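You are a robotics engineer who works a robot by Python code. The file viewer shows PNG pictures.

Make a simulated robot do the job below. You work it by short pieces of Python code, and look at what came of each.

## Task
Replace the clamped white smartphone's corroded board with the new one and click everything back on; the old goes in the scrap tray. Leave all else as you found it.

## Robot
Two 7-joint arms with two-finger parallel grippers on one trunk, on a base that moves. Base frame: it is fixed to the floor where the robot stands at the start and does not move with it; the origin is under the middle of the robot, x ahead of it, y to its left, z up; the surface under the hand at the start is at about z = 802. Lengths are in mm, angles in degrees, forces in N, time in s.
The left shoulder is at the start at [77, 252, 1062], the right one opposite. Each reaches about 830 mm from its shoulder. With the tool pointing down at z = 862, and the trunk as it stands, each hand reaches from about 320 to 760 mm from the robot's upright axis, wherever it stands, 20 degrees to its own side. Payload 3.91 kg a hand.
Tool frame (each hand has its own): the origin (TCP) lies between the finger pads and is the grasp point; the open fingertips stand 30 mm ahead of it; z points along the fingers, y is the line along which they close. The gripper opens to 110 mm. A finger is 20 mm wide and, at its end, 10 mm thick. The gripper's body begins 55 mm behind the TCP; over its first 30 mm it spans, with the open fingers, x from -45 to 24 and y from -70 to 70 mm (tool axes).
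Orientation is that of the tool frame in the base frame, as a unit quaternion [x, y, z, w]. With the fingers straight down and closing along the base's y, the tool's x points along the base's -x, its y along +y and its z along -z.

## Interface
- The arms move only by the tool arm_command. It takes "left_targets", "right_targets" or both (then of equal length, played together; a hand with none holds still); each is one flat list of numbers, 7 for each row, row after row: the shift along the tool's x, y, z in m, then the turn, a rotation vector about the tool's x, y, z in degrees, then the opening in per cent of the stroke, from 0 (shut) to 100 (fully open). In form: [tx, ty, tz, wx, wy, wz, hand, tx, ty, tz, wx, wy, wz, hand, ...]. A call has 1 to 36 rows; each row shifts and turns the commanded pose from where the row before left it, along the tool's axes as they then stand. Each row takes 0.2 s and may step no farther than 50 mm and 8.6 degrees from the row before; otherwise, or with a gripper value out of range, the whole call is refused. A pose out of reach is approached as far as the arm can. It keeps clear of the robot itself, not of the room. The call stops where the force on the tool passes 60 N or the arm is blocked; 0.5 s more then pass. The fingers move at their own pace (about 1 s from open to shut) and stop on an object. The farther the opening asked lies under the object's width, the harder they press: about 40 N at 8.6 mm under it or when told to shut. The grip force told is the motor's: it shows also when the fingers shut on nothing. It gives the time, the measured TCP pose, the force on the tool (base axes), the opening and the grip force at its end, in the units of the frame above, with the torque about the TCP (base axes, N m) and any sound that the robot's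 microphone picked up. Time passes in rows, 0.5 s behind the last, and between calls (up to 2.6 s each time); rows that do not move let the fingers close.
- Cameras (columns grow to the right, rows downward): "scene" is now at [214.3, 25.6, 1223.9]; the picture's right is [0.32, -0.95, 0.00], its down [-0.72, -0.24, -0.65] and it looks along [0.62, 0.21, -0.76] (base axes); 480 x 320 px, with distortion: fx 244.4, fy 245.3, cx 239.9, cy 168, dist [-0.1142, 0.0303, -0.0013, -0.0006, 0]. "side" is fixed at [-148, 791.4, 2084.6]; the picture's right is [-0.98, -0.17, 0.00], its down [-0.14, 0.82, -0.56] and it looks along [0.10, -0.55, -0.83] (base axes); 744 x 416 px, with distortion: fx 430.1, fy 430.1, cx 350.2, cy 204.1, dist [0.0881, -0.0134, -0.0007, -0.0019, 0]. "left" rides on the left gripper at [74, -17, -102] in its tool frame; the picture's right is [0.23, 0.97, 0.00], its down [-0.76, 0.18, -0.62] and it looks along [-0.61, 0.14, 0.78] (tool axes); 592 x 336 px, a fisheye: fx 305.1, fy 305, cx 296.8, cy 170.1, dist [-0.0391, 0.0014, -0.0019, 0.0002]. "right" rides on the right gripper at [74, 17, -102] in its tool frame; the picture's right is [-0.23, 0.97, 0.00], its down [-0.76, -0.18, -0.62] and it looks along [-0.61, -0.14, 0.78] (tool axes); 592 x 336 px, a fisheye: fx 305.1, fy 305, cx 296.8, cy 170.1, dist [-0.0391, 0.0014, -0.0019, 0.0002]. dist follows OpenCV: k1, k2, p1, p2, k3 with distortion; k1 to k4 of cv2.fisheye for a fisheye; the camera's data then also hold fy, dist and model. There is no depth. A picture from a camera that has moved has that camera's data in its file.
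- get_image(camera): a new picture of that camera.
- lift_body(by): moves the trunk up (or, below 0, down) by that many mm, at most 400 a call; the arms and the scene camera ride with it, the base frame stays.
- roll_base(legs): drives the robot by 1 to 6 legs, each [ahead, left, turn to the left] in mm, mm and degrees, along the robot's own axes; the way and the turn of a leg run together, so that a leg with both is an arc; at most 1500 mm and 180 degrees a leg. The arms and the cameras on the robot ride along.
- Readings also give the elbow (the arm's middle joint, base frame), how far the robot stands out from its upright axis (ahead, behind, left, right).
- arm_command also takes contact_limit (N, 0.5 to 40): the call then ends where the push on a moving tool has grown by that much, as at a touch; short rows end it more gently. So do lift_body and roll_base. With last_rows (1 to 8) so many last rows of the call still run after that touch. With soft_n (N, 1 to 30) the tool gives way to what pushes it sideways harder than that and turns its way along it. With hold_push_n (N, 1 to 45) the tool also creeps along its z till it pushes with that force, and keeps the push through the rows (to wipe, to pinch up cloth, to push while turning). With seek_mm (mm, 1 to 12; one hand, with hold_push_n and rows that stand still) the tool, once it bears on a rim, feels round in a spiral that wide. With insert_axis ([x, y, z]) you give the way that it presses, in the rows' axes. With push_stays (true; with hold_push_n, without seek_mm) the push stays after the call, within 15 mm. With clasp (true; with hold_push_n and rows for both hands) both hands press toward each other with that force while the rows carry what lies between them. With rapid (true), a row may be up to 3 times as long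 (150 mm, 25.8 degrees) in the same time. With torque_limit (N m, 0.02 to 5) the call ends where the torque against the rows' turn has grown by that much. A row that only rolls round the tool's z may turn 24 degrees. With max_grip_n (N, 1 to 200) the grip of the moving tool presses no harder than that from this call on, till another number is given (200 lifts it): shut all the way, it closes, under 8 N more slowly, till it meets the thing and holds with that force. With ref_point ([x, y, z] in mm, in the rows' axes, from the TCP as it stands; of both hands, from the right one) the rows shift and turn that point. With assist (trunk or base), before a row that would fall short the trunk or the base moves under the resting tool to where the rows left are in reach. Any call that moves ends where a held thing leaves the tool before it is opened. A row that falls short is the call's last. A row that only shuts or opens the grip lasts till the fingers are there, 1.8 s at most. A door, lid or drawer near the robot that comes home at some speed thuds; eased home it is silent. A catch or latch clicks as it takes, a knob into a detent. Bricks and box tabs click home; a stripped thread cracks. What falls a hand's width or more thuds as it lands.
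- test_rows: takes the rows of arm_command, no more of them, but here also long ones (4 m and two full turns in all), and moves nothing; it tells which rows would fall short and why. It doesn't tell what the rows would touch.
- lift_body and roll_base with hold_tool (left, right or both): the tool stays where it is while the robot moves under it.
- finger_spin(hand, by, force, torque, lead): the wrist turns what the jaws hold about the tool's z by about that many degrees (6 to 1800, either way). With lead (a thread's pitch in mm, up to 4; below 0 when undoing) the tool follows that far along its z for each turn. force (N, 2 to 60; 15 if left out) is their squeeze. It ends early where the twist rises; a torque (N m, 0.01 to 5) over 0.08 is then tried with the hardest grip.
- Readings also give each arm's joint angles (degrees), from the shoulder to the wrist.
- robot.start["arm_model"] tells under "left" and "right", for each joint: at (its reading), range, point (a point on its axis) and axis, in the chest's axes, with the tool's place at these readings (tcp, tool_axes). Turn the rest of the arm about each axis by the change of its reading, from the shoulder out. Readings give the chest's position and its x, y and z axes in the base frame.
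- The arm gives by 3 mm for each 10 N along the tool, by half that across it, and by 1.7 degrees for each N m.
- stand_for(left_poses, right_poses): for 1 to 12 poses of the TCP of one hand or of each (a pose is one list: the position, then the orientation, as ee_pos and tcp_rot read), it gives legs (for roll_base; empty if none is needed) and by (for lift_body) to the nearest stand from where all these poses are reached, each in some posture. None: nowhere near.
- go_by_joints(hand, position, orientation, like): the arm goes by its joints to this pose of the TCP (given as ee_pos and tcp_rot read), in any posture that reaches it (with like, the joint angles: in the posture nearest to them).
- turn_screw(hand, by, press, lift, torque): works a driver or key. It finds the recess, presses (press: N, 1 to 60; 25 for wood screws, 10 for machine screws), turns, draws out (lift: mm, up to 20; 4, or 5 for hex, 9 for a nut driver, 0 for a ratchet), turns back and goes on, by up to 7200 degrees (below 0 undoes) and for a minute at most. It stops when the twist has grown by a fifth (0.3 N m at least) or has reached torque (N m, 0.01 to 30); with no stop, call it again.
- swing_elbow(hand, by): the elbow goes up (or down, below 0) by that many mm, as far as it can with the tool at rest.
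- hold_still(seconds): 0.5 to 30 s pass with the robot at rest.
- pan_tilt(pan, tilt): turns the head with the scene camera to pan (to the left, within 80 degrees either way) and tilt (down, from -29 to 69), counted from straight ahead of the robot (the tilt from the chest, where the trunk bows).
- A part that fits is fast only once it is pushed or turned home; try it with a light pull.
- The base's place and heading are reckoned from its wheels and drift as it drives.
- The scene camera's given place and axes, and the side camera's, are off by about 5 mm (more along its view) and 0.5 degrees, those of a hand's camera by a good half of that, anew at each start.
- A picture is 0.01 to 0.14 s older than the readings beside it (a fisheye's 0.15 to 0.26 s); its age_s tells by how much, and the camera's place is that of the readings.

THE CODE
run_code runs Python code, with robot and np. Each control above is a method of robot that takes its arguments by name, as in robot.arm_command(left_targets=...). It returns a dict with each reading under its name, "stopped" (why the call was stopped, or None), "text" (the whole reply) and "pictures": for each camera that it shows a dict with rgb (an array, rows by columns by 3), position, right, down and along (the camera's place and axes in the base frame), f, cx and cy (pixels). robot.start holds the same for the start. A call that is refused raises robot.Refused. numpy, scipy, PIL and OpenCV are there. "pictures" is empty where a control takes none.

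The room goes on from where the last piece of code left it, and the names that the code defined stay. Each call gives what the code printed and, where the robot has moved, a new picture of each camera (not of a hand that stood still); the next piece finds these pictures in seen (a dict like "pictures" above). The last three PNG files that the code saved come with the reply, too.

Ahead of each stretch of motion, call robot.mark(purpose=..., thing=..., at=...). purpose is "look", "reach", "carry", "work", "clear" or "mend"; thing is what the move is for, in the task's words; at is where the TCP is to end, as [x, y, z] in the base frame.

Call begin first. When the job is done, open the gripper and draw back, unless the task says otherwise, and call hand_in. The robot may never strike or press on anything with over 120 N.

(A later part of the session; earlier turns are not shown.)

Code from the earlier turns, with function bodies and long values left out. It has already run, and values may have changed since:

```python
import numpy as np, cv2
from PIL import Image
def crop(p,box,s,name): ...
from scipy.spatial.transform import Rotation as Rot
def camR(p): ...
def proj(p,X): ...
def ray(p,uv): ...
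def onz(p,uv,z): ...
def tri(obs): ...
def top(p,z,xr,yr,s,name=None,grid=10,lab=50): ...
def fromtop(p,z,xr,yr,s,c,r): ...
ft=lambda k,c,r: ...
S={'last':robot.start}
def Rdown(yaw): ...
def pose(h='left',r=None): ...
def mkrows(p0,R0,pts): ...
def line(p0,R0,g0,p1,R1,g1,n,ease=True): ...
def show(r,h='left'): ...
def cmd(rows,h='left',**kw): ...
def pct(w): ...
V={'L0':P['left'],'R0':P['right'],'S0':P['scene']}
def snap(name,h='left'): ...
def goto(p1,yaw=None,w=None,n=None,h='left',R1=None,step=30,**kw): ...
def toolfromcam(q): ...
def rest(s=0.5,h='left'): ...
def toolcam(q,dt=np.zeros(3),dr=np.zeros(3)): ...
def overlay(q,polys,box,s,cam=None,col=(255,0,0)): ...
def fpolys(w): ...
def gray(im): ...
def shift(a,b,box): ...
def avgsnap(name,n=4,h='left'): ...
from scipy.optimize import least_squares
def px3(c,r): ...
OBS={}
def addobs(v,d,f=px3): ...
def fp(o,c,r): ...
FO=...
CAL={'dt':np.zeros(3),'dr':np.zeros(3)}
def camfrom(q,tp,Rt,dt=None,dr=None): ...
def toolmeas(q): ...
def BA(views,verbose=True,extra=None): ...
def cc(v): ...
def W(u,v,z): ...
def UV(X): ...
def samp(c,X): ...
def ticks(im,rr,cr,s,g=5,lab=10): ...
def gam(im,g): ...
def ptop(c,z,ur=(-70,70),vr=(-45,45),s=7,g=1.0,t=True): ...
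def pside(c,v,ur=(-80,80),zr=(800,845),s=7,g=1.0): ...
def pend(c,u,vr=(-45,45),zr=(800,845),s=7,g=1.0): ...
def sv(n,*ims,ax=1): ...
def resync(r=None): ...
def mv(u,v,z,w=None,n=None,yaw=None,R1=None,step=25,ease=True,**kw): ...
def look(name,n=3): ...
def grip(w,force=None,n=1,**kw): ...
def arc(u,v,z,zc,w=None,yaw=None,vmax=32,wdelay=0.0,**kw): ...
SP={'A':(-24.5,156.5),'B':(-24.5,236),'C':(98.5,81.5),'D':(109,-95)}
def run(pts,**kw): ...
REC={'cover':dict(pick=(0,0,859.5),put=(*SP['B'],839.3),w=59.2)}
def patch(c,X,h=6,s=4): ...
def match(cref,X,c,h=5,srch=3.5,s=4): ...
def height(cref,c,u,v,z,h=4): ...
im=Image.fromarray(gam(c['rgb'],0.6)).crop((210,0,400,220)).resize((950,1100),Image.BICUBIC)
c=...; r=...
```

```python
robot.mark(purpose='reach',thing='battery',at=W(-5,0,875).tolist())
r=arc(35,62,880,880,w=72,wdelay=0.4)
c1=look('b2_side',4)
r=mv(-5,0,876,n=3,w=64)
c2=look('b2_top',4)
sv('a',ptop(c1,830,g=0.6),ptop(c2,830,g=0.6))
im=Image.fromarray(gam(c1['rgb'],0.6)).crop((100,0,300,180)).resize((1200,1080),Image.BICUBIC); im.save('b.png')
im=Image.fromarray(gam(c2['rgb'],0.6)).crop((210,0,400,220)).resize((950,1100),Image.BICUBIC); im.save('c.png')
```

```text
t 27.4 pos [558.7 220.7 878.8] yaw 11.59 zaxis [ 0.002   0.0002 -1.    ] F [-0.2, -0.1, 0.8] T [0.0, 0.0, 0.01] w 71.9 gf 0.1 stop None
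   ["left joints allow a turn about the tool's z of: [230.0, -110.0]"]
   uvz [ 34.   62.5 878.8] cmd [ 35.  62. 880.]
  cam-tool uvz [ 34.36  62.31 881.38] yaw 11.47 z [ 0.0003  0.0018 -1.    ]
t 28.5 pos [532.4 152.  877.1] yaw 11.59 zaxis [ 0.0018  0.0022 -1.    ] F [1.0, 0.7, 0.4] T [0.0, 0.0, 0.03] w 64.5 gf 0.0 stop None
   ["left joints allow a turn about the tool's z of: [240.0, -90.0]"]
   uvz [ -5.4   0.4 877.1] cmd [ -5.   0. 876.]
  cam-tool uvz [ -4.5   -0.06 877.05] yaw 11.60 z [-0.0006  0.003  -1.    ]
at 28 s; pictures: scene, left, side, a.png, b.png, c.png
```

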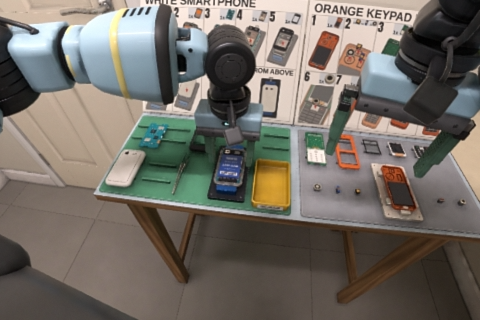

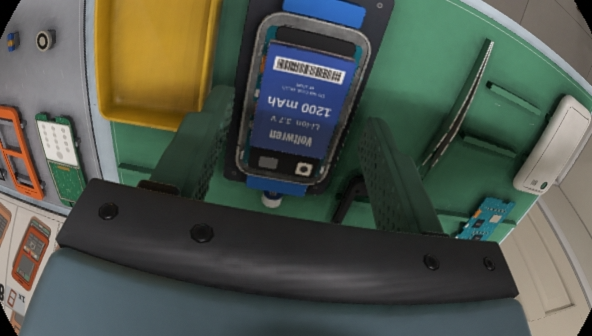

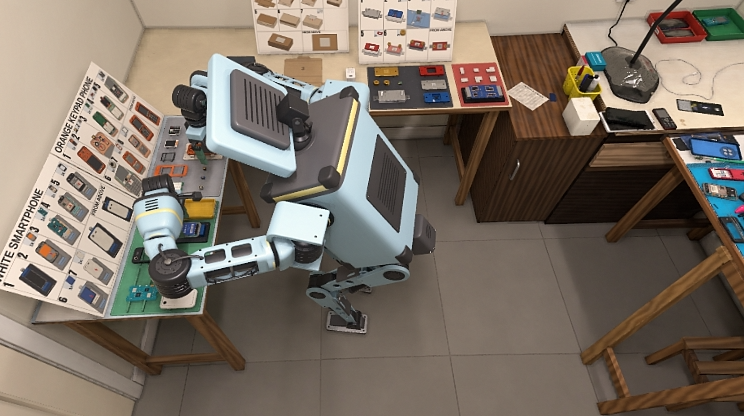

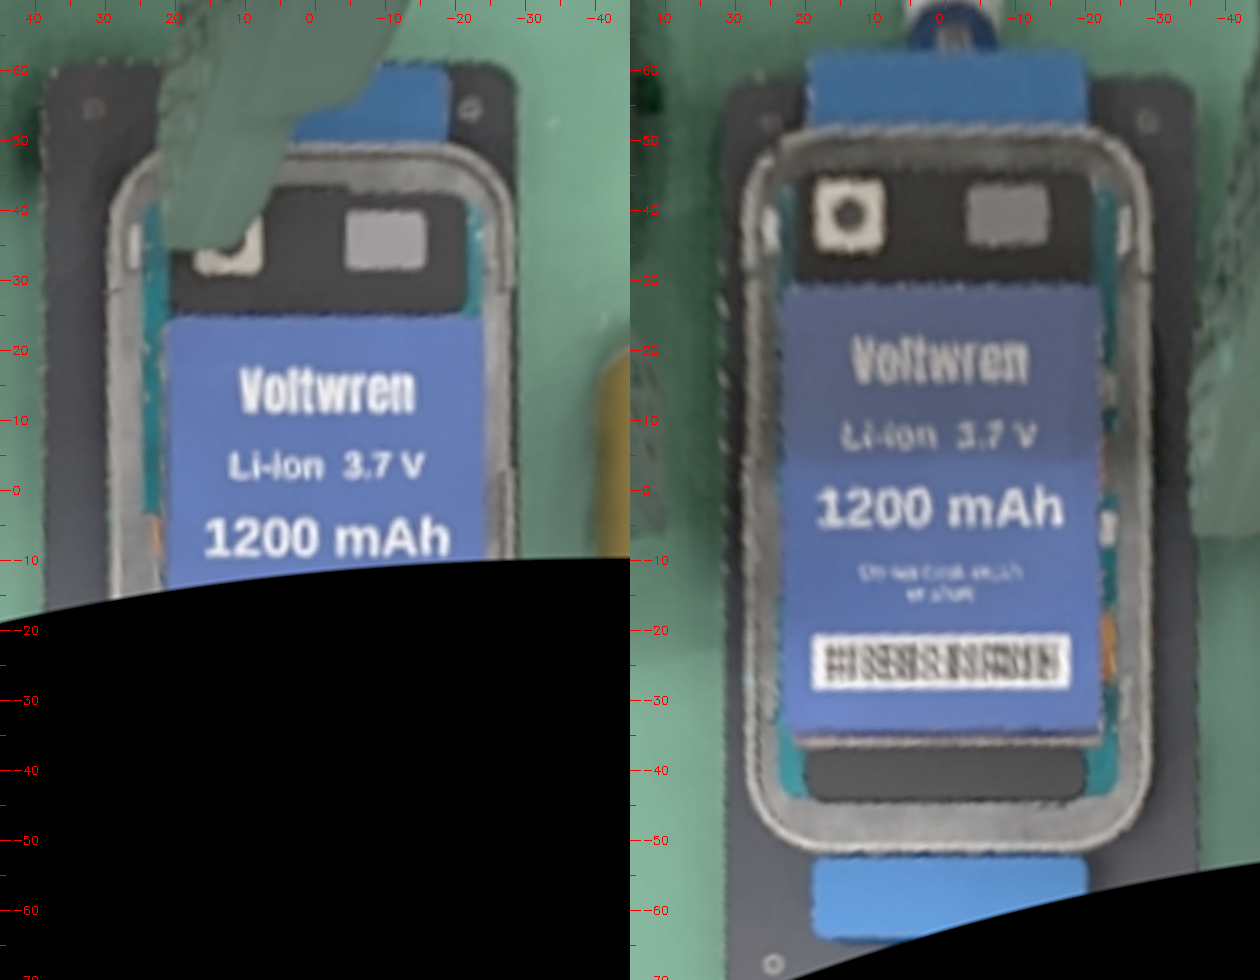

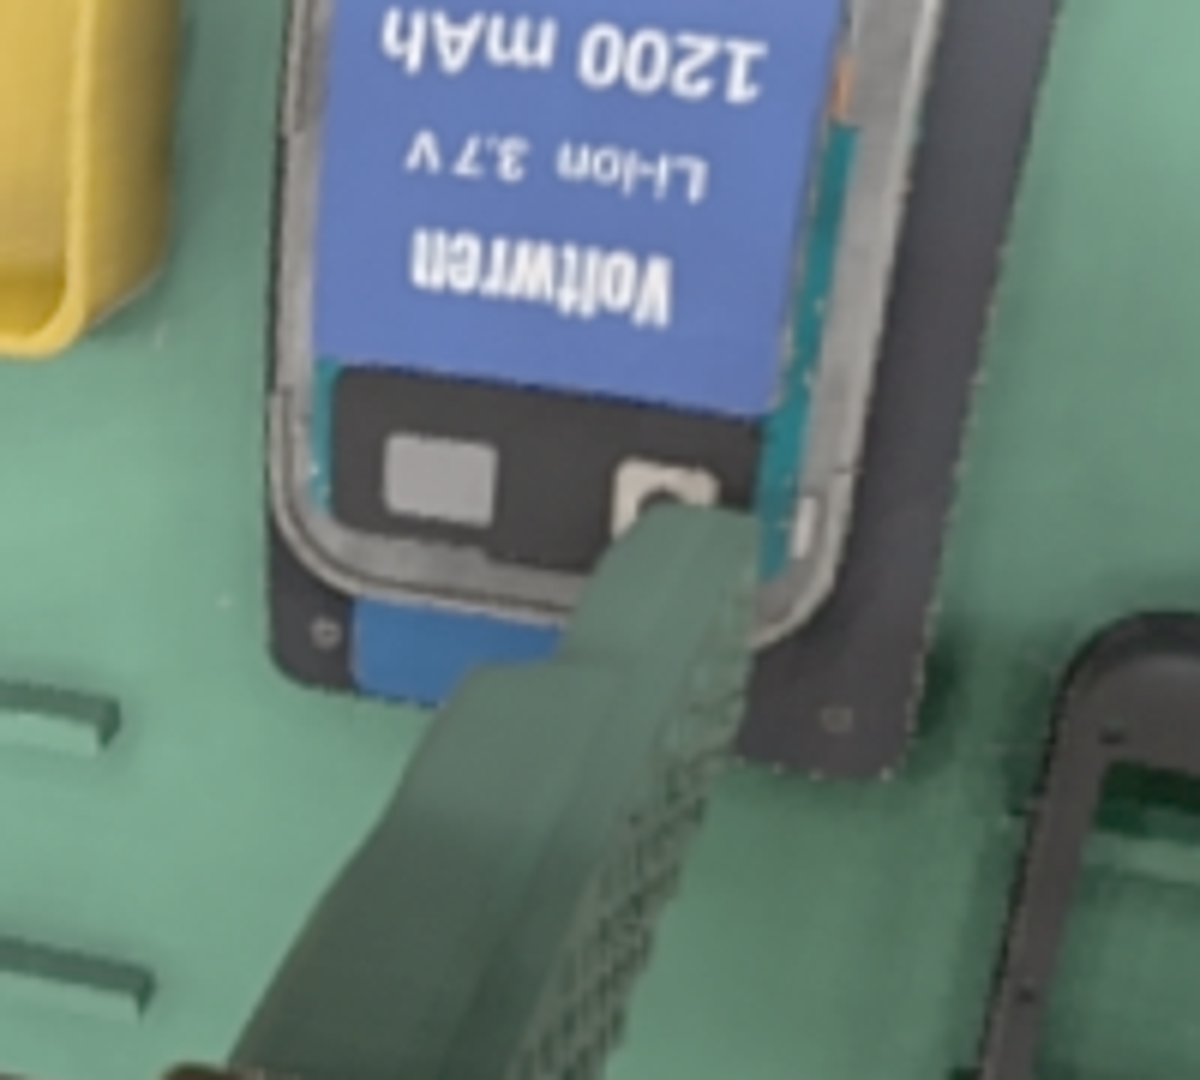

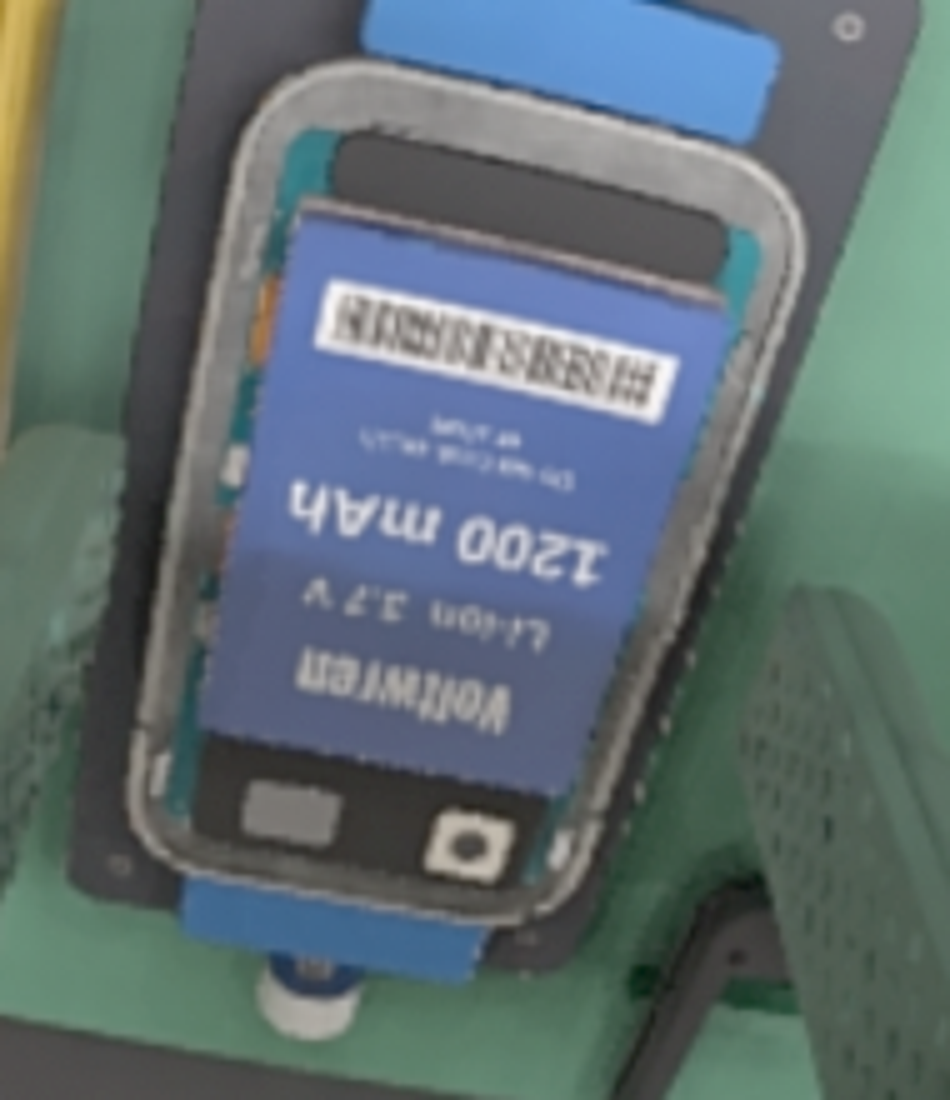

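```python
FEAT={}
def visible(c,X,m=5):
    uv=proj(c,np.asarray(X)); 
    if not(m<uv[0]<592-m and m<uv[1]<336-m): return False
    if np.hypot(uv[0]-296.8,uv[1]-170.1)>315: return False
    return uv[1]<178+(uv[0]-90)*0.15 or uv[0]<80
def addfeat(name,ref,X,h,views,thr=0.8,srch=3.5):
    X=np.asarray(X,float); cr=cc(ref); FEAT[name]=dict(ref=ref,X=X,h=h)
    for k in [k for k in OBS if k[1]==name]: del OBS[k]
    OBS[(ref,name)]=proj(cr,X); got=[]
    for v in views:
        if v==ref: continue
        c=cc(v)
        if not visible(c,X): continue
        p,s_,d=match(cr,X,c,h,srch)
        if p is not None and s_>thr: OBS[(v,name)]=p; got.append((v,round(s_,2)))
    return got
VIEWS=['L0','L1','L2c','L3','cover_grip','cover_up','cover_overB','cover_onB','bat_side','bat_top','frame_grip','frame_up','frame_overC','frame_onC','b2_side','b2_top']
for v in VIEWS: V[v]['rgb']=np.ascontiguousarray(V[v]['rgb'])
sv('a',ptop(cc('b2_side'),802,ur=(-30,170),vr=(-130,280),s=3,g=0.7),ptop(cc('b2_top'),802,ur=(-100,130),vr=(-130,280),s=3,g=0.7),ax=0)
sv('b',ptop(cc('frame_onC'),812,ur=(30,150),vr=(170,260),s=8,g=0.8))
```

```text
at 28 s; pictures: a.png, b.png
```

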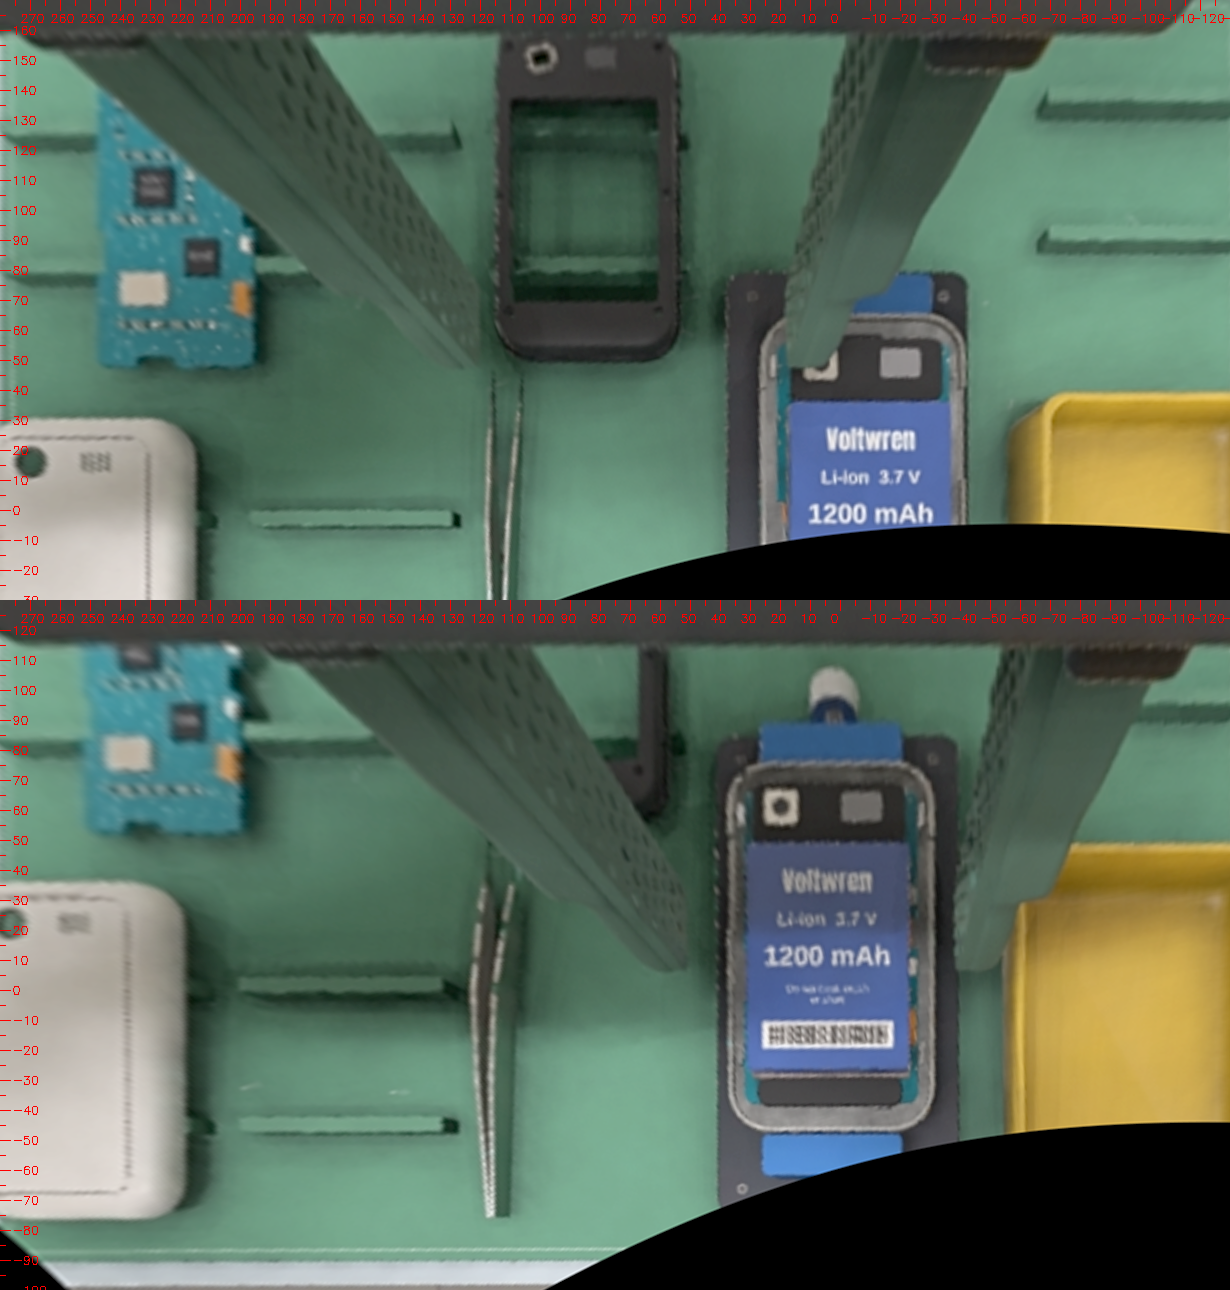

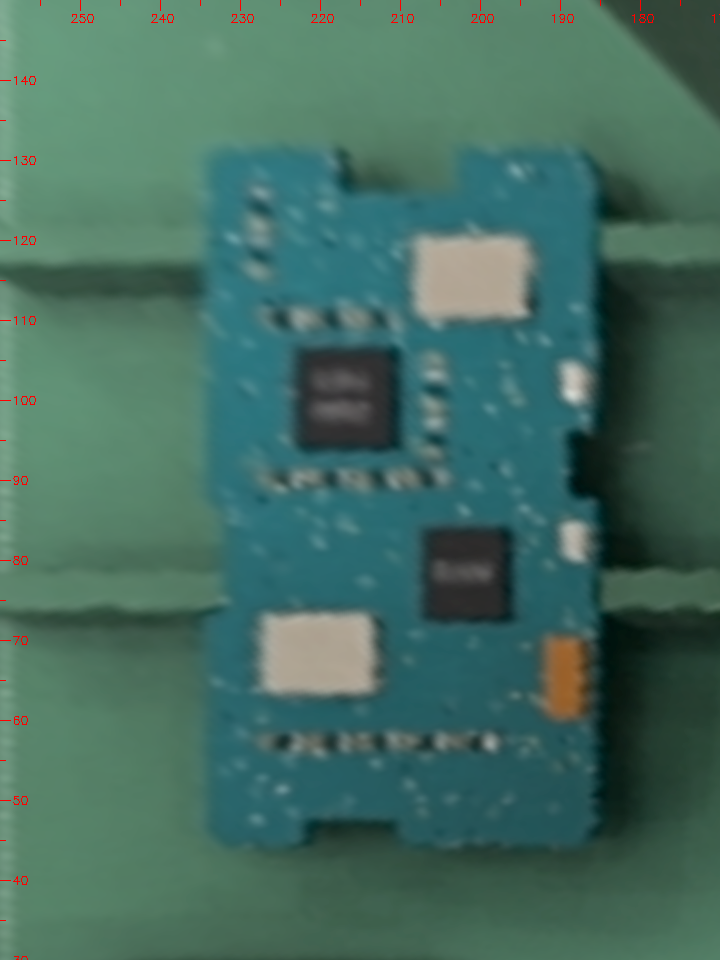

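```python
OLD=dict(OBS)
def at(ref,u,v,zimg,ztrue):
    c=cc(ref); return onz(c,proj(c,W(u,v,zimg)),ztrue)[0]
for k in ['can','chip1','chip2','orange','scA','scB','ring','kp','by','spk']:
    for kk in [kk for kk in OBS if kk[1]==k]: del OBS[kk]
F_=[('can','frame_onC',(68.3,220.5,812,812),9),('chip1','frame_onC',(78.3,202,812,812),8),('chip2','frame_onC',(100.2,217,812,812),8),('can2','frame_onC',(115.3,201,812,812),9),('orange','frame_onC',(65.3,190,812,812),5),
 ('sNL','b2_top',(-67.7,24.6,830,809.5),3),('sFR','b2_side',(54.4,-22.3,830,809.5),3),('sFL','frame_overC',(66.6,31.3,810,809.5),3),
 ('jNL','b2_top',(-63.5,18,830,824),3),('jFR','b2_top',(61,-19.5,830,824),3),('jFL','b2_top',(61,18.5,830,824),3),
 ('scA','cover_onB',(-38.4,149,810,802),5),('scB','cover_overB',(-35.6,194,810,802),5),
 ('rA1','cover_overB',(-46.3,127,810,810),4),('rA2','cover_overB',(-2.7,127,810,810),4)]
for n,ref,a,h in F_: print(n,addfeat(n,ref,at(ref,*a),h,VIEWS,thr=0.8))
for n,X,h in [('ring',[557.7,-37.5,808.6],8),('kp',[663.2,-20.5,807.4],8),('by',[567.8,-84.3,805.7],6)]:
    print(n,addfeat(n,'L2c',X,h,VIEWS,thr=0.8,srch=5))
cv_=['L0','L1','L2c','L3','cover_grip']
for n,a,h in [('cspk',(37.5,-7,837,837),6),('cNL',(-43,20.5,837,837),3.5),('cNR',(-43,-21.5,837,837),3.5)]: print(n,addfeat(n,'L3',at('L3',*a),h,cv_,thr=0.7))
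bv=['bat_side','bat_top','frame_grip','frame_up','b2_side','b2_top']
for n,a,h in [('barL',(-26,15,835,835.5),5),('barR',(-26,-14,835,835.5),5),('t1200',(-5,10,835,835.5),5),('mah',(-5,-10,835,835.5),5),('volt',(15,-6,835,835.5),5),('volt2',(15,7,835,835.5),5)]: print(n,addfeat(n,'bat_top',at('bat_top',*a),h,bv))
print(addfeat('fspk','bat_top',at('bat_top',39.5,-4.3,835,836),6,bv[:3]))
print(addfeat('pspk','b2_top',at('b2_top',39.3,-9,830,833),7,bv[4:]))
```

```text
can [('L0', 0.94), ('L1', 0.95), ('L2c', 0.96), ('L3', 0.95), ('cover_grip', 0.96), ('cover_up', 0.96), ('frame_grip', 0.96), ('frame_overC', 0.99), ('b2_side', 0.98), ('b2_top', 0.96)]
chip1 [('L0', 0.89), ('L1', 0.92), ('L2c', 0.94), ('L3', 0.93), ('cover_grip', 0.93), ('cover_up', 0.93), ('frame_grip', 0.93), ('frame_up', 0.94), ('frame_overC', 0.99), ('b2_side', 0.97), ('b2_top', 0.93)]
chip2 [('L0', 0.82), ('L1', 0.88), ('L2c', 0.9), ('cover_up', 0.9), ('frame_overC', 0.98), ('b2_side', 0.96)]
can2 [('L0', 0.94), ('frame_overC', 0.97)]
orange [('L0', 0.92), ('L1', 0.92), ('L2c', 0.93), ('L3', 0.92), ('cover_grip', 0.91), ('cover_up', 0.91), ('frame_grip', 0.93), ('frame_up', 0.9), ('frame_overC', 0.98), ('b2_side', 0.96), ('b2_top', 0.9)]
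sNL []
sFR [('L1', 0.9), ('frame_grip', 0.93)]
sFL [('frame_onC', 0.97), ('b2_side', 0.85)]
jNL [('L0', 0.83), ('L3', 0.82), ('cover_grip', 0.83)]
jFR [('L2c', 0.94), ('bat_top', 0.94), ('frame_grip', 0.9)]
jFL [('L1', 0.88), ('L2c', 0.93), ('bat_top', 0.91), ('frame_grip', 0.81)]
scA [('L1', 0.88), ('L2c', 0.88), ('L3', 0.87), ('cover_grip', 0.89), ('cover_up', 0.89), ('cover_overB', 0.9), ('bat_top', 0.91), ('frame_grip', 0.89), ('frame_up', 0.89), ('b2_side', 0.95), ('b2_top', 0.87)]
scB [('cover_onB', 0.81), ('frame_grip', 0.85), ('frame_up', 0.82), ('b2_side', 0.84)]
rA1 [('L0', 0.88), ('cover_onB', 0.98)]
rA2 [('L0', 0.96), ('cover_onB', 0.99)]
ring [('L0', 0.83), ('L1', 0.98), ('L3', 0.98), ('cover_grip', 0.98), ('cover_up', 0.99), ('bat_top', 0.98), ('frame_grip', 0.98), ('frame_up', 0.98), ('b2_top', 0.98)]
kp [('L0', 0.9), ('L1', 0.99), ('L3', 0.99), ('cover_grip', 0.98), ('cover_up', 0.98), ('bat_side', 0.97), ('bat_top', 0.98), ('frame_grip', 0.98), ('frame_up', 0.98), ('b2_side', 0.98), ('b2_top', 0.98)]
by [('L0', 0.8), ('L1', 0.93), ('cover_up', 0.99), ('bat_top', 0.98), ('b2_top', 0.98)]
cspk [('L1', 0.87), ('L2c', 0.94), ('cover_grip', 0.97)]
cNL [('L1', 0.92), ('L2c', 0.96), ('cover_grip', 0.96)]
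cNR [('L1', 0.88), ('L2c', 0.95), ('cover_grip', 0.96)]
barL [('bat_side', 0.95), ('frame_grip', 0.95), ('frame_up', 0.95), ('b2_top', 0.98)]
barR [('bat_side', 0.96), ('frame_grip', 0.96), ('frame_up', 0.95), ('b2_top', 0.93)]
t1200 [('bat_side', 0.97), ('frame_grip', 0.96), ('frame_up', 0.95), ('b2_side', 0.96), ('b2_top', 0.96)]
mah [('bat_side', 0.96), ('frame_grip', 0.97), ('frame_up', 0.97), ('b2_top', 0.95)]
volt [('bat_side', 0.97), ('frame_grip', 0.95), ('frame_up', 0.94), ('b2_side', 0.97), ('b2_top', 0.95)]
volt2 [('bat_side', 0.96), ('frame_grip', 0.97), ('frame_up', 0.93), ('b2_side', 0.97), ('b2_top', 0.96)]
[('bat_side', 0.98), ('frame_grip', 0.98)]
[('b2_side', 0.98)]
at 28 s; pictures: none, as the robot has not moved
```

```python
from scipy.sparse import lil_matrix
def BA(views,verbose=True,sp=0.55,sr=0.15):
    names=sorted({k for (v,k) in OBS if v in views and sum((w,k) in OBS for w in views)>=2})
    X0=[FEAT[k]['X'] if k in FEAT else CAL['X'][k] for k in names]
    meas={}
    for v in views:
        tp,Rt=toolmeas(V[v]); meas[v]=(0.5*(tp+V[v]['tp']),Rt)
    nv=len(views); idx={k:i for i,k in enumerate(names)}
    ob={v:([idx[k] for k in names if (v,k) in OBS],np.array([OBS[(v,k)] for k in names if (v,k) in OBS])) for v in views}
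    def unpack(x):
        dt=x[:3];dr=x[3:6];fx=x[6:9];dv=x[9:9+6*nv].reshape(nv,6);X=x[9+6*nv:].reshape(-1,3)
        Rs=Rot.from_rotvec(dv[:,3:]).as_matrix()
        T={v:(meas[v][0]+dv[i,:3],Rs[i]@meas[v][1]) for i,v in enumerate(views)}
        return dt,dr,fx,dv,X,T
    FP=np.array([f[3] for f in FO])
    def res(x):
        dt,dr,fx,dv,X,T=unpack(x); out=[dt/2.5,dr/np.radians(0.35),fx/np.array([2,1.0,0.4]),(dv[:,:3]/sp).ravel(),(dv[:,3:]/np.radians(sr)).ravel(),((X-X0)/15).ravel()]
        for v in views:
            if len(ob[v][0]): out.append(((proj(camfrom(V[v],*T[v],dt,dr),X[ob[v][0]])-ob[v][1])/0.2).ravel())
        out.append(np.array([(X[idx[k],2]-802)/1.0 for k in ('scA','scB')]))
        out.append(((proj(toolcam(V['L0'],dt,dr),np.array([[sx*(10+fx[1]),sg*(w/2+fx[0]),30+fx[2]] for w,sg,sx,uv in FO]))-FP)/0.5).ravel())
        return np.concatenate(out)
    x0=np.r_[CAL['dt'],CAL['dr'],CAL['fx'],np.zeros(6*nv),np.ravel(X0)]
    s=least_squares(res,x0,loss='soft_l1',x_scale='jac',max_nfev=40)
    dt,dr,fx,dv,X,T=unpack(s.x)
    sd=np.sqrt(np.diag(np.linalg.pinv(s.jac.T@s.jac)))
    CAL.update(dt=dt,dr=dr,fx=fx,T=T); CAL['X']={**CAL['X'],**dict(zip(names,X))}
    print('cost',round(s.cost,1),'dt',dt.round(2),sd[:3].round(2),'dr',np.degrees(dr).round(2),'fx',fx.round(2))
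    if verbose:
        for i,v in enumerate(views): print(v,UV(T[v][0]).round(2),'yaw %.2f'%np.degrees(np.arctan2(-T[v][1][1,0],-T[v][1][0,0])),T[v][1][:2,2].round(4),dv[i,:3].round(2),len(ob[v][0]))
        for i,k in enumerate(names):
            e=[(v,float(np.linalg.norm(proj(cc(v),X[i])-OBS[(v,k)]).round(1))) for v in views if (v,k) in OBS]
            print(k,UV(X[i]).round(2),sd[9+6*nv+3*i:][:3].round(2),len(e),[a for a in e if a[1]>0.55])
import time; t0=time.time(); BA(VIEWS); print(time.time()-t0)
```

```text
cost 66.7 dt [-3.16 -0.69  1.77] [0.66 0.41 0.77] dr [ 0.45 -0.05  0.24] fx [ 1.13 -0.24 -0.  ]
L0 [ -66.81  240.71 1061.41] yaw 0.02 [ 0.0015 -0.0018] [0.25 0.53 0.01] 12
L1 [ -7.7    0.4  945.05] yaw 11.08 [-0.0013  0.0029] [-0.12 -0.51 -0.04] 14
L2c [ -3.53   0.7  888.72] yaw 11.06 [-0.0027 -0.0045] [-0.51  0.    0.83] 13
L3 [ -0.8    0.18 860.55] yaw 11.40 [-0.0032 -0.0041] [-0.67  0.04  0.4 ] 10
cover_grip [ -0.97   0.26 860.25] yaw 11.40 [ 0.0015 -0.001 ] [-0.65  0.17  0.03] 10
cover_up [ -0.79   0.58 880.55] yaw 11.37 [ 0.0005 -0.0025] [ 0.48 -0.22 -0.47] 8
cover_overB [-25.5  236.32 852.59] yaw 11.38 [-0.0005 -0.0004] [-0.16 -0.14  0.15] 4
cover_onB [-25.33 236.92 839.67] yaw 11.35 [ 0.0029 -0.0012] [ 0.27 -0.19  0.14] 4
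bat_side [ -8.16  94.92 880.3 ] yaw 11.43 [-0.0013  0.002 ] [0.11 0.25 0.07] 8
bat_top [ -0.68   0.22 881.27] yaw 11.47 [-0.0018  0.0027] [-0.78  0.09 -1.51] 13
frame_grip [ -0.38   0.17 860.96] yaw 11.49 [-0.0006  0.0029] [ 0.33 -0.14  0.11] 17
frame_up [  0.31  -0.18 877.11] yaw 11.50 [-0.0013  0.0021] [ 0.45  0.11 -0.65] 12
frame_overC [ 97.98  82.43 851.31] yaw 11.45 [-0.0019  0.0048] [ 0.31 -0.74  1.37] 6
frame_onC [ 98.07  82.04 842.45] yaw 11.46 [-0.0023  0.0038] [-0.13  0.29 -0.23] 6
b2_side [ 35.63  62.5  880.32] yaw 11.55 [0.002  0.0015] [1.41 0.37 0.23] 13
b2_top [ -5.23   0.08 875.58] yaw 11.57 [-0.0012  0.0039] [-0.29 -0.13 -1.5 ] 17
barL [-27.03  14.4  834.21] [0.49 0.3  0.84] 5 []
barR [-27.09 -14.33 834.23] [0.52 0.3  0.9 ] 5 []
by [ -19.4  -231.46  811.96] [1.03 1.66 1.8 ] 6 []
cNL [-43.26  21.32 835.33] [0.53 0.54 1.67] 4 []
cNR [-43.23 -20.95 835.81] [0.82 0.31 3.25] 4 []
can [ 68.08 220.99 811.29] [0.53 0.52 0.82] 11 []
can2 [115.07 201.76 811.07] [0.57 0.56 0.92] 3 []
chip1 [ 78.33 203.21 810.79] [0.52 0.5  0.83] 12 []
chip2 [100.32 218.4  810.61] [0.55 0.56 0.89] 7 []
cspk [ 37.13  -6.25 836.17] [0.76 0.35 1.11] 4 []
fspk [ 37.29  -4.87 834.63] [0.61 0.31 0.9 ] 3 []
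jFL [ 64.04  19.92 823.61] [1.07 0.57 1.48] 5 [('frame_grip', 1.2)]
jFR [ 72.08 -19.57 815.02] [1.91 0.48 2.25] 4 []
jNL [-62.93  18.99 826.34] [0.49 0.34 0.96] 4 [('L0', 1.0), ('b2_top', 1.8)]
kp [  85.96 -191.78  810.41] [1.09 0.82 1.36] 12 []
mah [ -6.29 -10.4  834.15] [0.53 0.3  0.89] 5 []
orange [ 65.19 190.78 811.16] [0.5  0.47 0.8 ] 12 []
pspk [ 36.12  -8.94 831.16] [0.6  0.32 0.93] 2 []
rA1 [-45.69 125.64 805.84] [0.77 0.74 1.56] 3 []
rA2 [ -1.59 126.33 806.53] [0.9  0.55 1.34] 3 []
ring [ -19.42 -186.9   812.82] [0.85 1.12 1.51] 10 []
sFL [ 66.19  30.74 811.55] [0.74 0.36 1.37] 3 []
sFR [ 67.43 -30.11 809.91] [0.72 0.35 1.04] 3 []
scA [-35.17 145.02 802.22] [0.48 0.38 0.66] 12 []
scB [-33.16 193.68 802.06] [0.5  0.37 0.67] 5 [('frame_up', 1.2)]
t1200 [ -6.24   9.41 834.12] [0.51 0.29 0.83] 6 []
tcorner [-98.42 283.42 800.92] [0.62 0.61 1.05] 2 []
volt [ 13.52  -6.45 834.12] [0.54 0.3  0.86] 6 []
volt2 [ 13.52   6.4  834.14] [0.53 0.3  0.84] 6 []
14.950809240341187
at 28 s; pictures: none, as the robot has not moved
```

```python
c1=cc('b2_side'); c2=cc('b2_top'); print(UV(c1['position']),UV(c2['position']))
sv('a',ptop(c1,827,ur=(-12,55),vr=(-35,35),s=9,g=0.6),ptop(c2,827,ur=(-12,55),vr=(-35,35),s=9,g=0.6))
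sv('b',ptop(c2,827,ur=(-56,56),vr=(-35,35),s=10,g=0.6))
sv('c',pside(cc('cover_overB'),29.5,g=0.5,zr=(812,842),ur=(-40,60),s=12),pside(cc('cover_onB'),29.5,g=0.5,zr=(812,842),ur=(-40,60),s=12),ax=0)
```

```text
[-35.39167546  44.52348542 980.36992488] [-75.98399238 -18.21985993 975.77003418]
at 28 s; pictures: a.png, b.png, c.png
```

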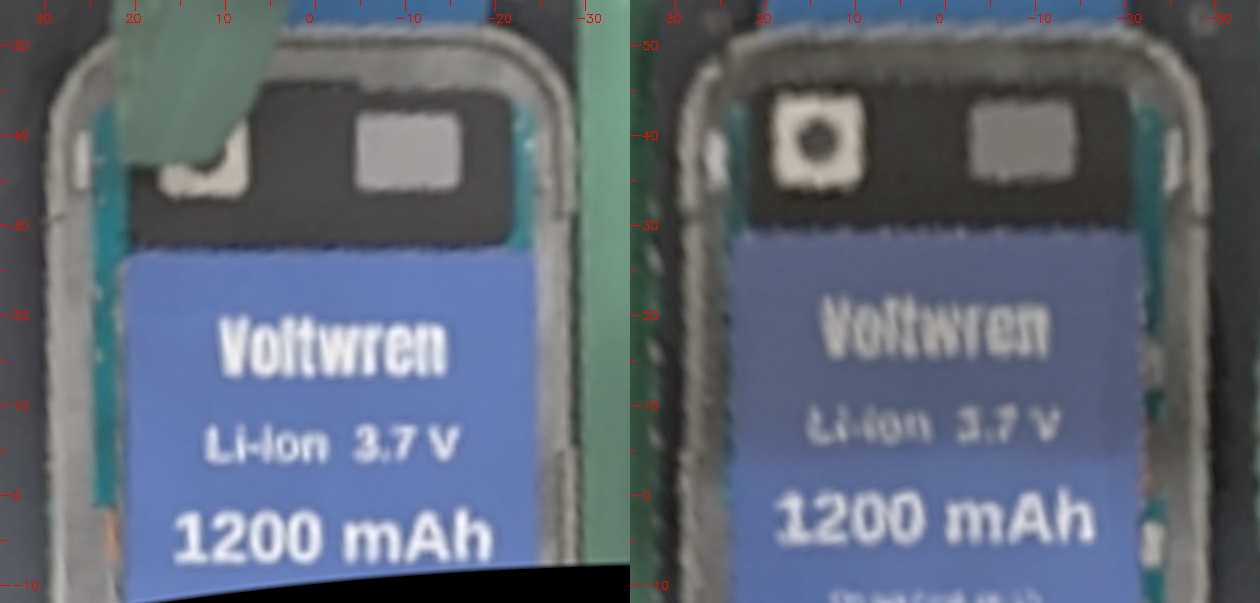

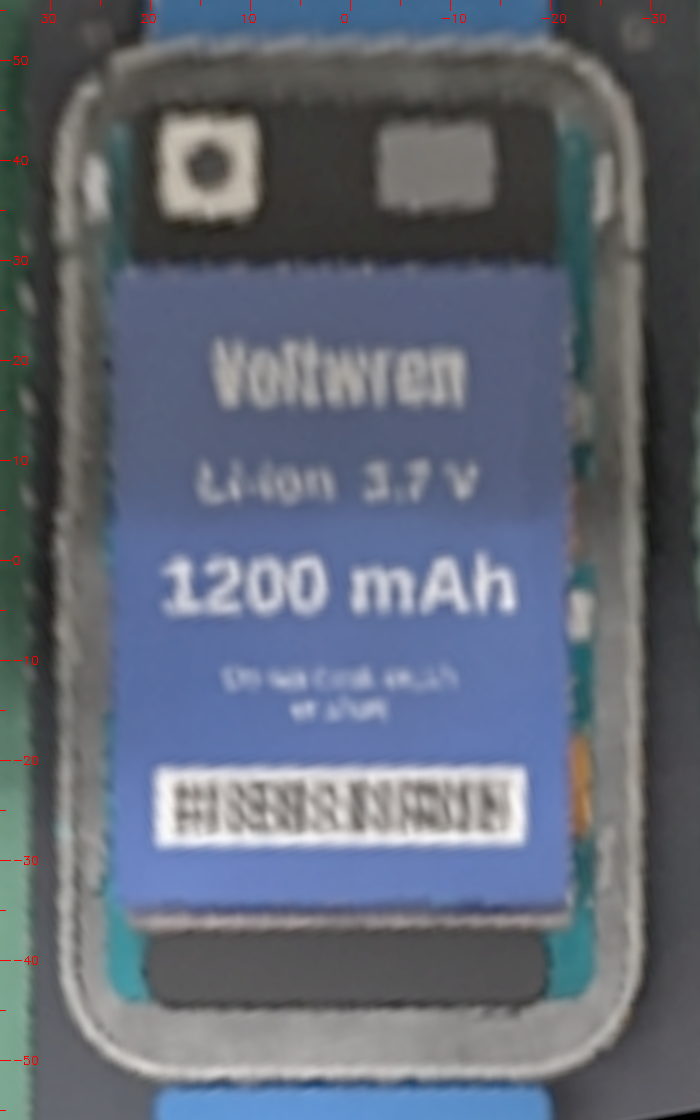

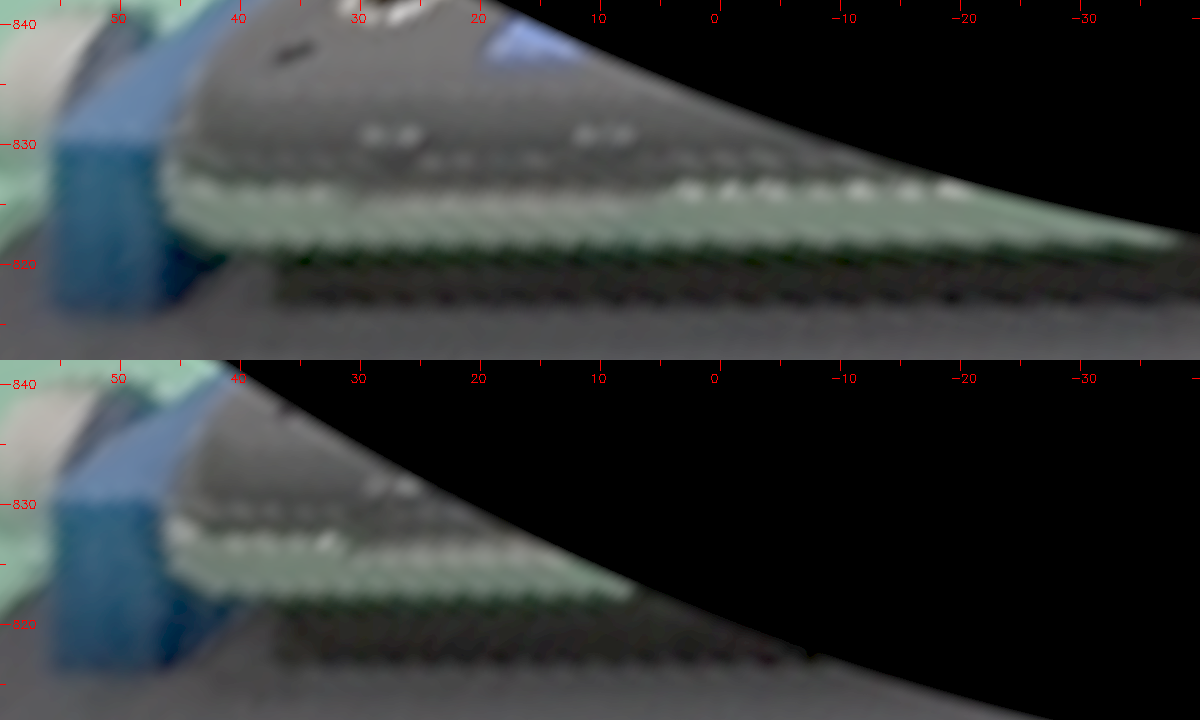

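```python
for k in FEAT:
    if k in CAL['X']:
        c=cc(FEAT[k]['ref']); FEAT[k]['X']=onz(c,OBS[(FEAT[k]['ref'],k)],CAL['X'][k][2])[0]
STATIC=['can','chip1','chip2','can2','orange','sFR','sFL','scA','scB','ring','kp','by','rA1','rA2']
TEMP=['barL','barR','t1200','mah','volt','volt2','pspk']
def newfeat(name,ref,u,v,zimg,z,h):
    X=at(ref,u,v,zimg,z); FEAT[name]=dict(ref=ref,X=X,h=h); OBS[(ref,name)]=proj(cc(ref),X); CAL['X'][name]=X
newfeat('sNL','b2_top',-67.7,24.6,830,810,3)
print(UV(FEAT['sNL']['X']))
def pnp(name,feats=None,thr=0.8,verbose=True):
    q=V[name]; tp,Rt=toolmeas(q); tp=0.5*(tp+q['tp']); c=camfrom(q,tp,Rt); Xs=[];ps=[];ns=[]
    for k in (feats or STATIC+TEMP):
        f=FEAT[k]
        if not visible(c,f['X']): continue
        p,s_,d=match(cc(f['ref']),f['X'],c,f['h'],4)
        if p is not None and s_>thr: Xs.append(f['X']);ps.append(p);ns.append(k);OBS[(name,k)]=p
    Xs=np.array(Xs).reshape(-1,3);ps=np.array(ps).reshape(-1,2)
    def res(x):
        c=camfrom(q,tp+x[:3],Rot.from_rotvec(x[3:]).as_matrix()@Rt)
        return np.r_[x[:3]/0.7,x[3:]/np.radians(0.15),((proj(c,Xs)-ps)/0.22).ravel()]
    s=least_squares(res,np.zeros(6),loss='soft_l1',x_scale='jac'); x=s.x
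    T=(tp+x[:3],Rot.from_rotvec(x[3:]).as_matrix()@Rt); CAL['T'][name]=T
    sd=np.sqrt(np.diag(np.linalg.inv(s.jac.T@s.jac)))
    e=np.linalg.norm(res(x)[6:].reshape(-1,2),axis=1)*0.22
    if verbose: print('  PNP',name,UV(T[0]).round(2),'sd',sd[:3].round(2),'yaw %.2f'%np.degrees(np.arctan2(-T[1][1,0],-T[1][0,0])),'tilt',T[1][:2,2].round(4),len(ns),'bad',[(a,round(b,1)) for a,b in zip(ns,e) if b>0.6])
    return cc(name)
def look(name,n=3,feats=None):
    avgsnap(name,n); return pnp(name,feats)
STATIC.append('sNL')
robot.mark(purpose='reach',thing='battery and inner plate',at=W(0,0,858).tolist())
r=mv(0,0,858,w=52,n=5,contact_limit=2.5)
c=look('plate_pre')
sv('a',ptop(c,828,g=0.6),ptop(c,834,g=0.6))
```

```text
[-66.56341628  30.47498798 810.        ]
t 30.2 pos [537.3 151.6 857.1] yaw 11.71 zaxis [ 0.0016  0.0042 -1.    ] F [0.9, 0.0, 1.0] T [-0.01, 0.04, 0.0] w 52.2 gf 0.2 stop None
   ["left joints allow a turn about the tool's z of: [240.0, -90.0]"]
   uvz [ -0.6  -1.  857.1] cmd [  0.   0. 858.]
  PNP plate_pre [ -0.12  -0.58 858.18] sd [0.07 0.05 0.1 ] yaw 11.63 tilt [-0.0004  0.0033] 14 bad []
at 30 s; pictures: scene, left, side, a.png
```

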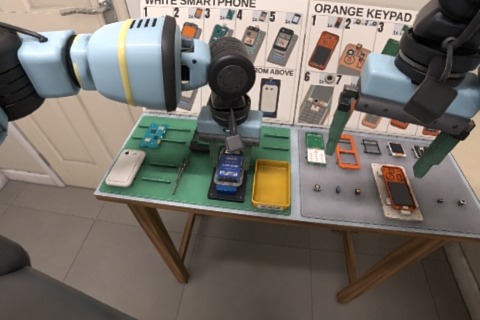

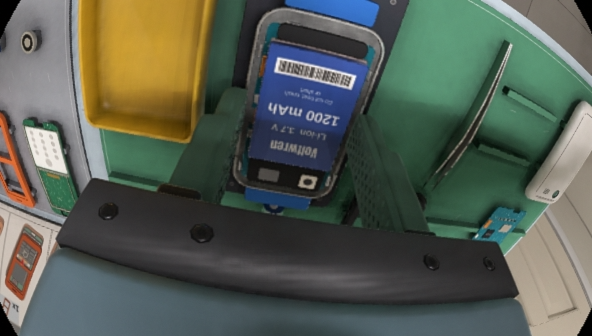

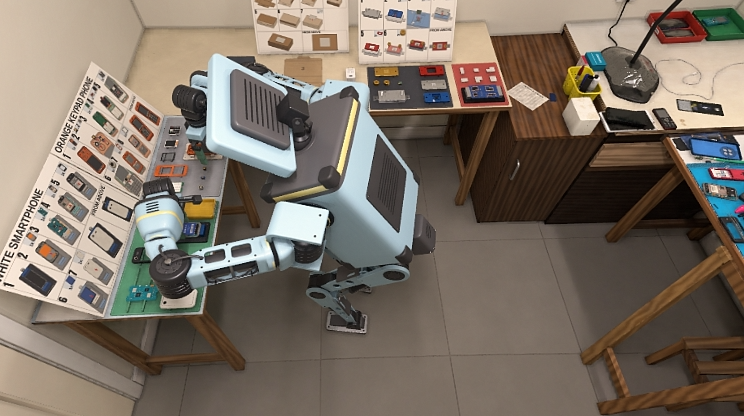

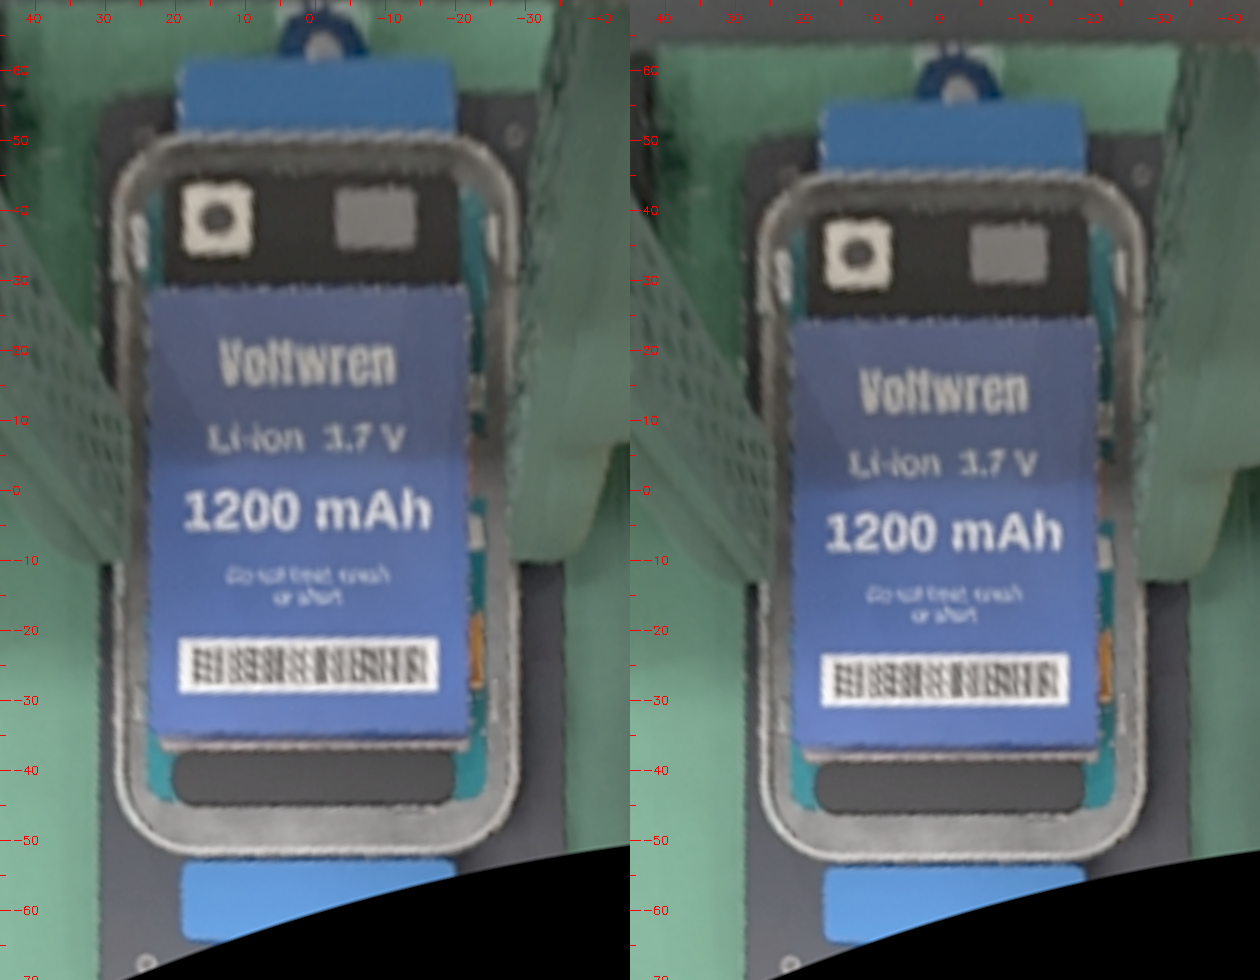

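```python
S['cR']=Rot.from_matrix(CAL['T']['plate_pre'][1]); S['cp']=CAL['T']['plate_pre'][0].copy()
r=run([(W(0,0,858.1),Rdown(11.4),0)],max_grip_n=22)
c=look('plate_grip')
sv('a',ptop(c,828,g=0.6),ptop(c,834,g=0.6))
```

```text
t 30.9 pos [537.5 153.8 860.3] yaw 11.25 zaxis [ 0.0044 -0.0036 -1.    ] F [-0.4, 0.1, 2.4] T [-0.01, 0.01, 0.01] w 43.7 gf 19.0 stop None
   ["left joints allow a turn about the tool's z of: [240.0, -90.0]"]
   uvz [ -0.    1.1 860.3] cmd [  0.    0.  858.1]
  PNP plate_grip [ -0.33   0.37 858.49] sd [0.07 0.05 0.11] yaw 11.24 tilt [ 0.0022 -0.0048] 14 bad []
at 31 s; pictures: scene, left, side, a.png
```

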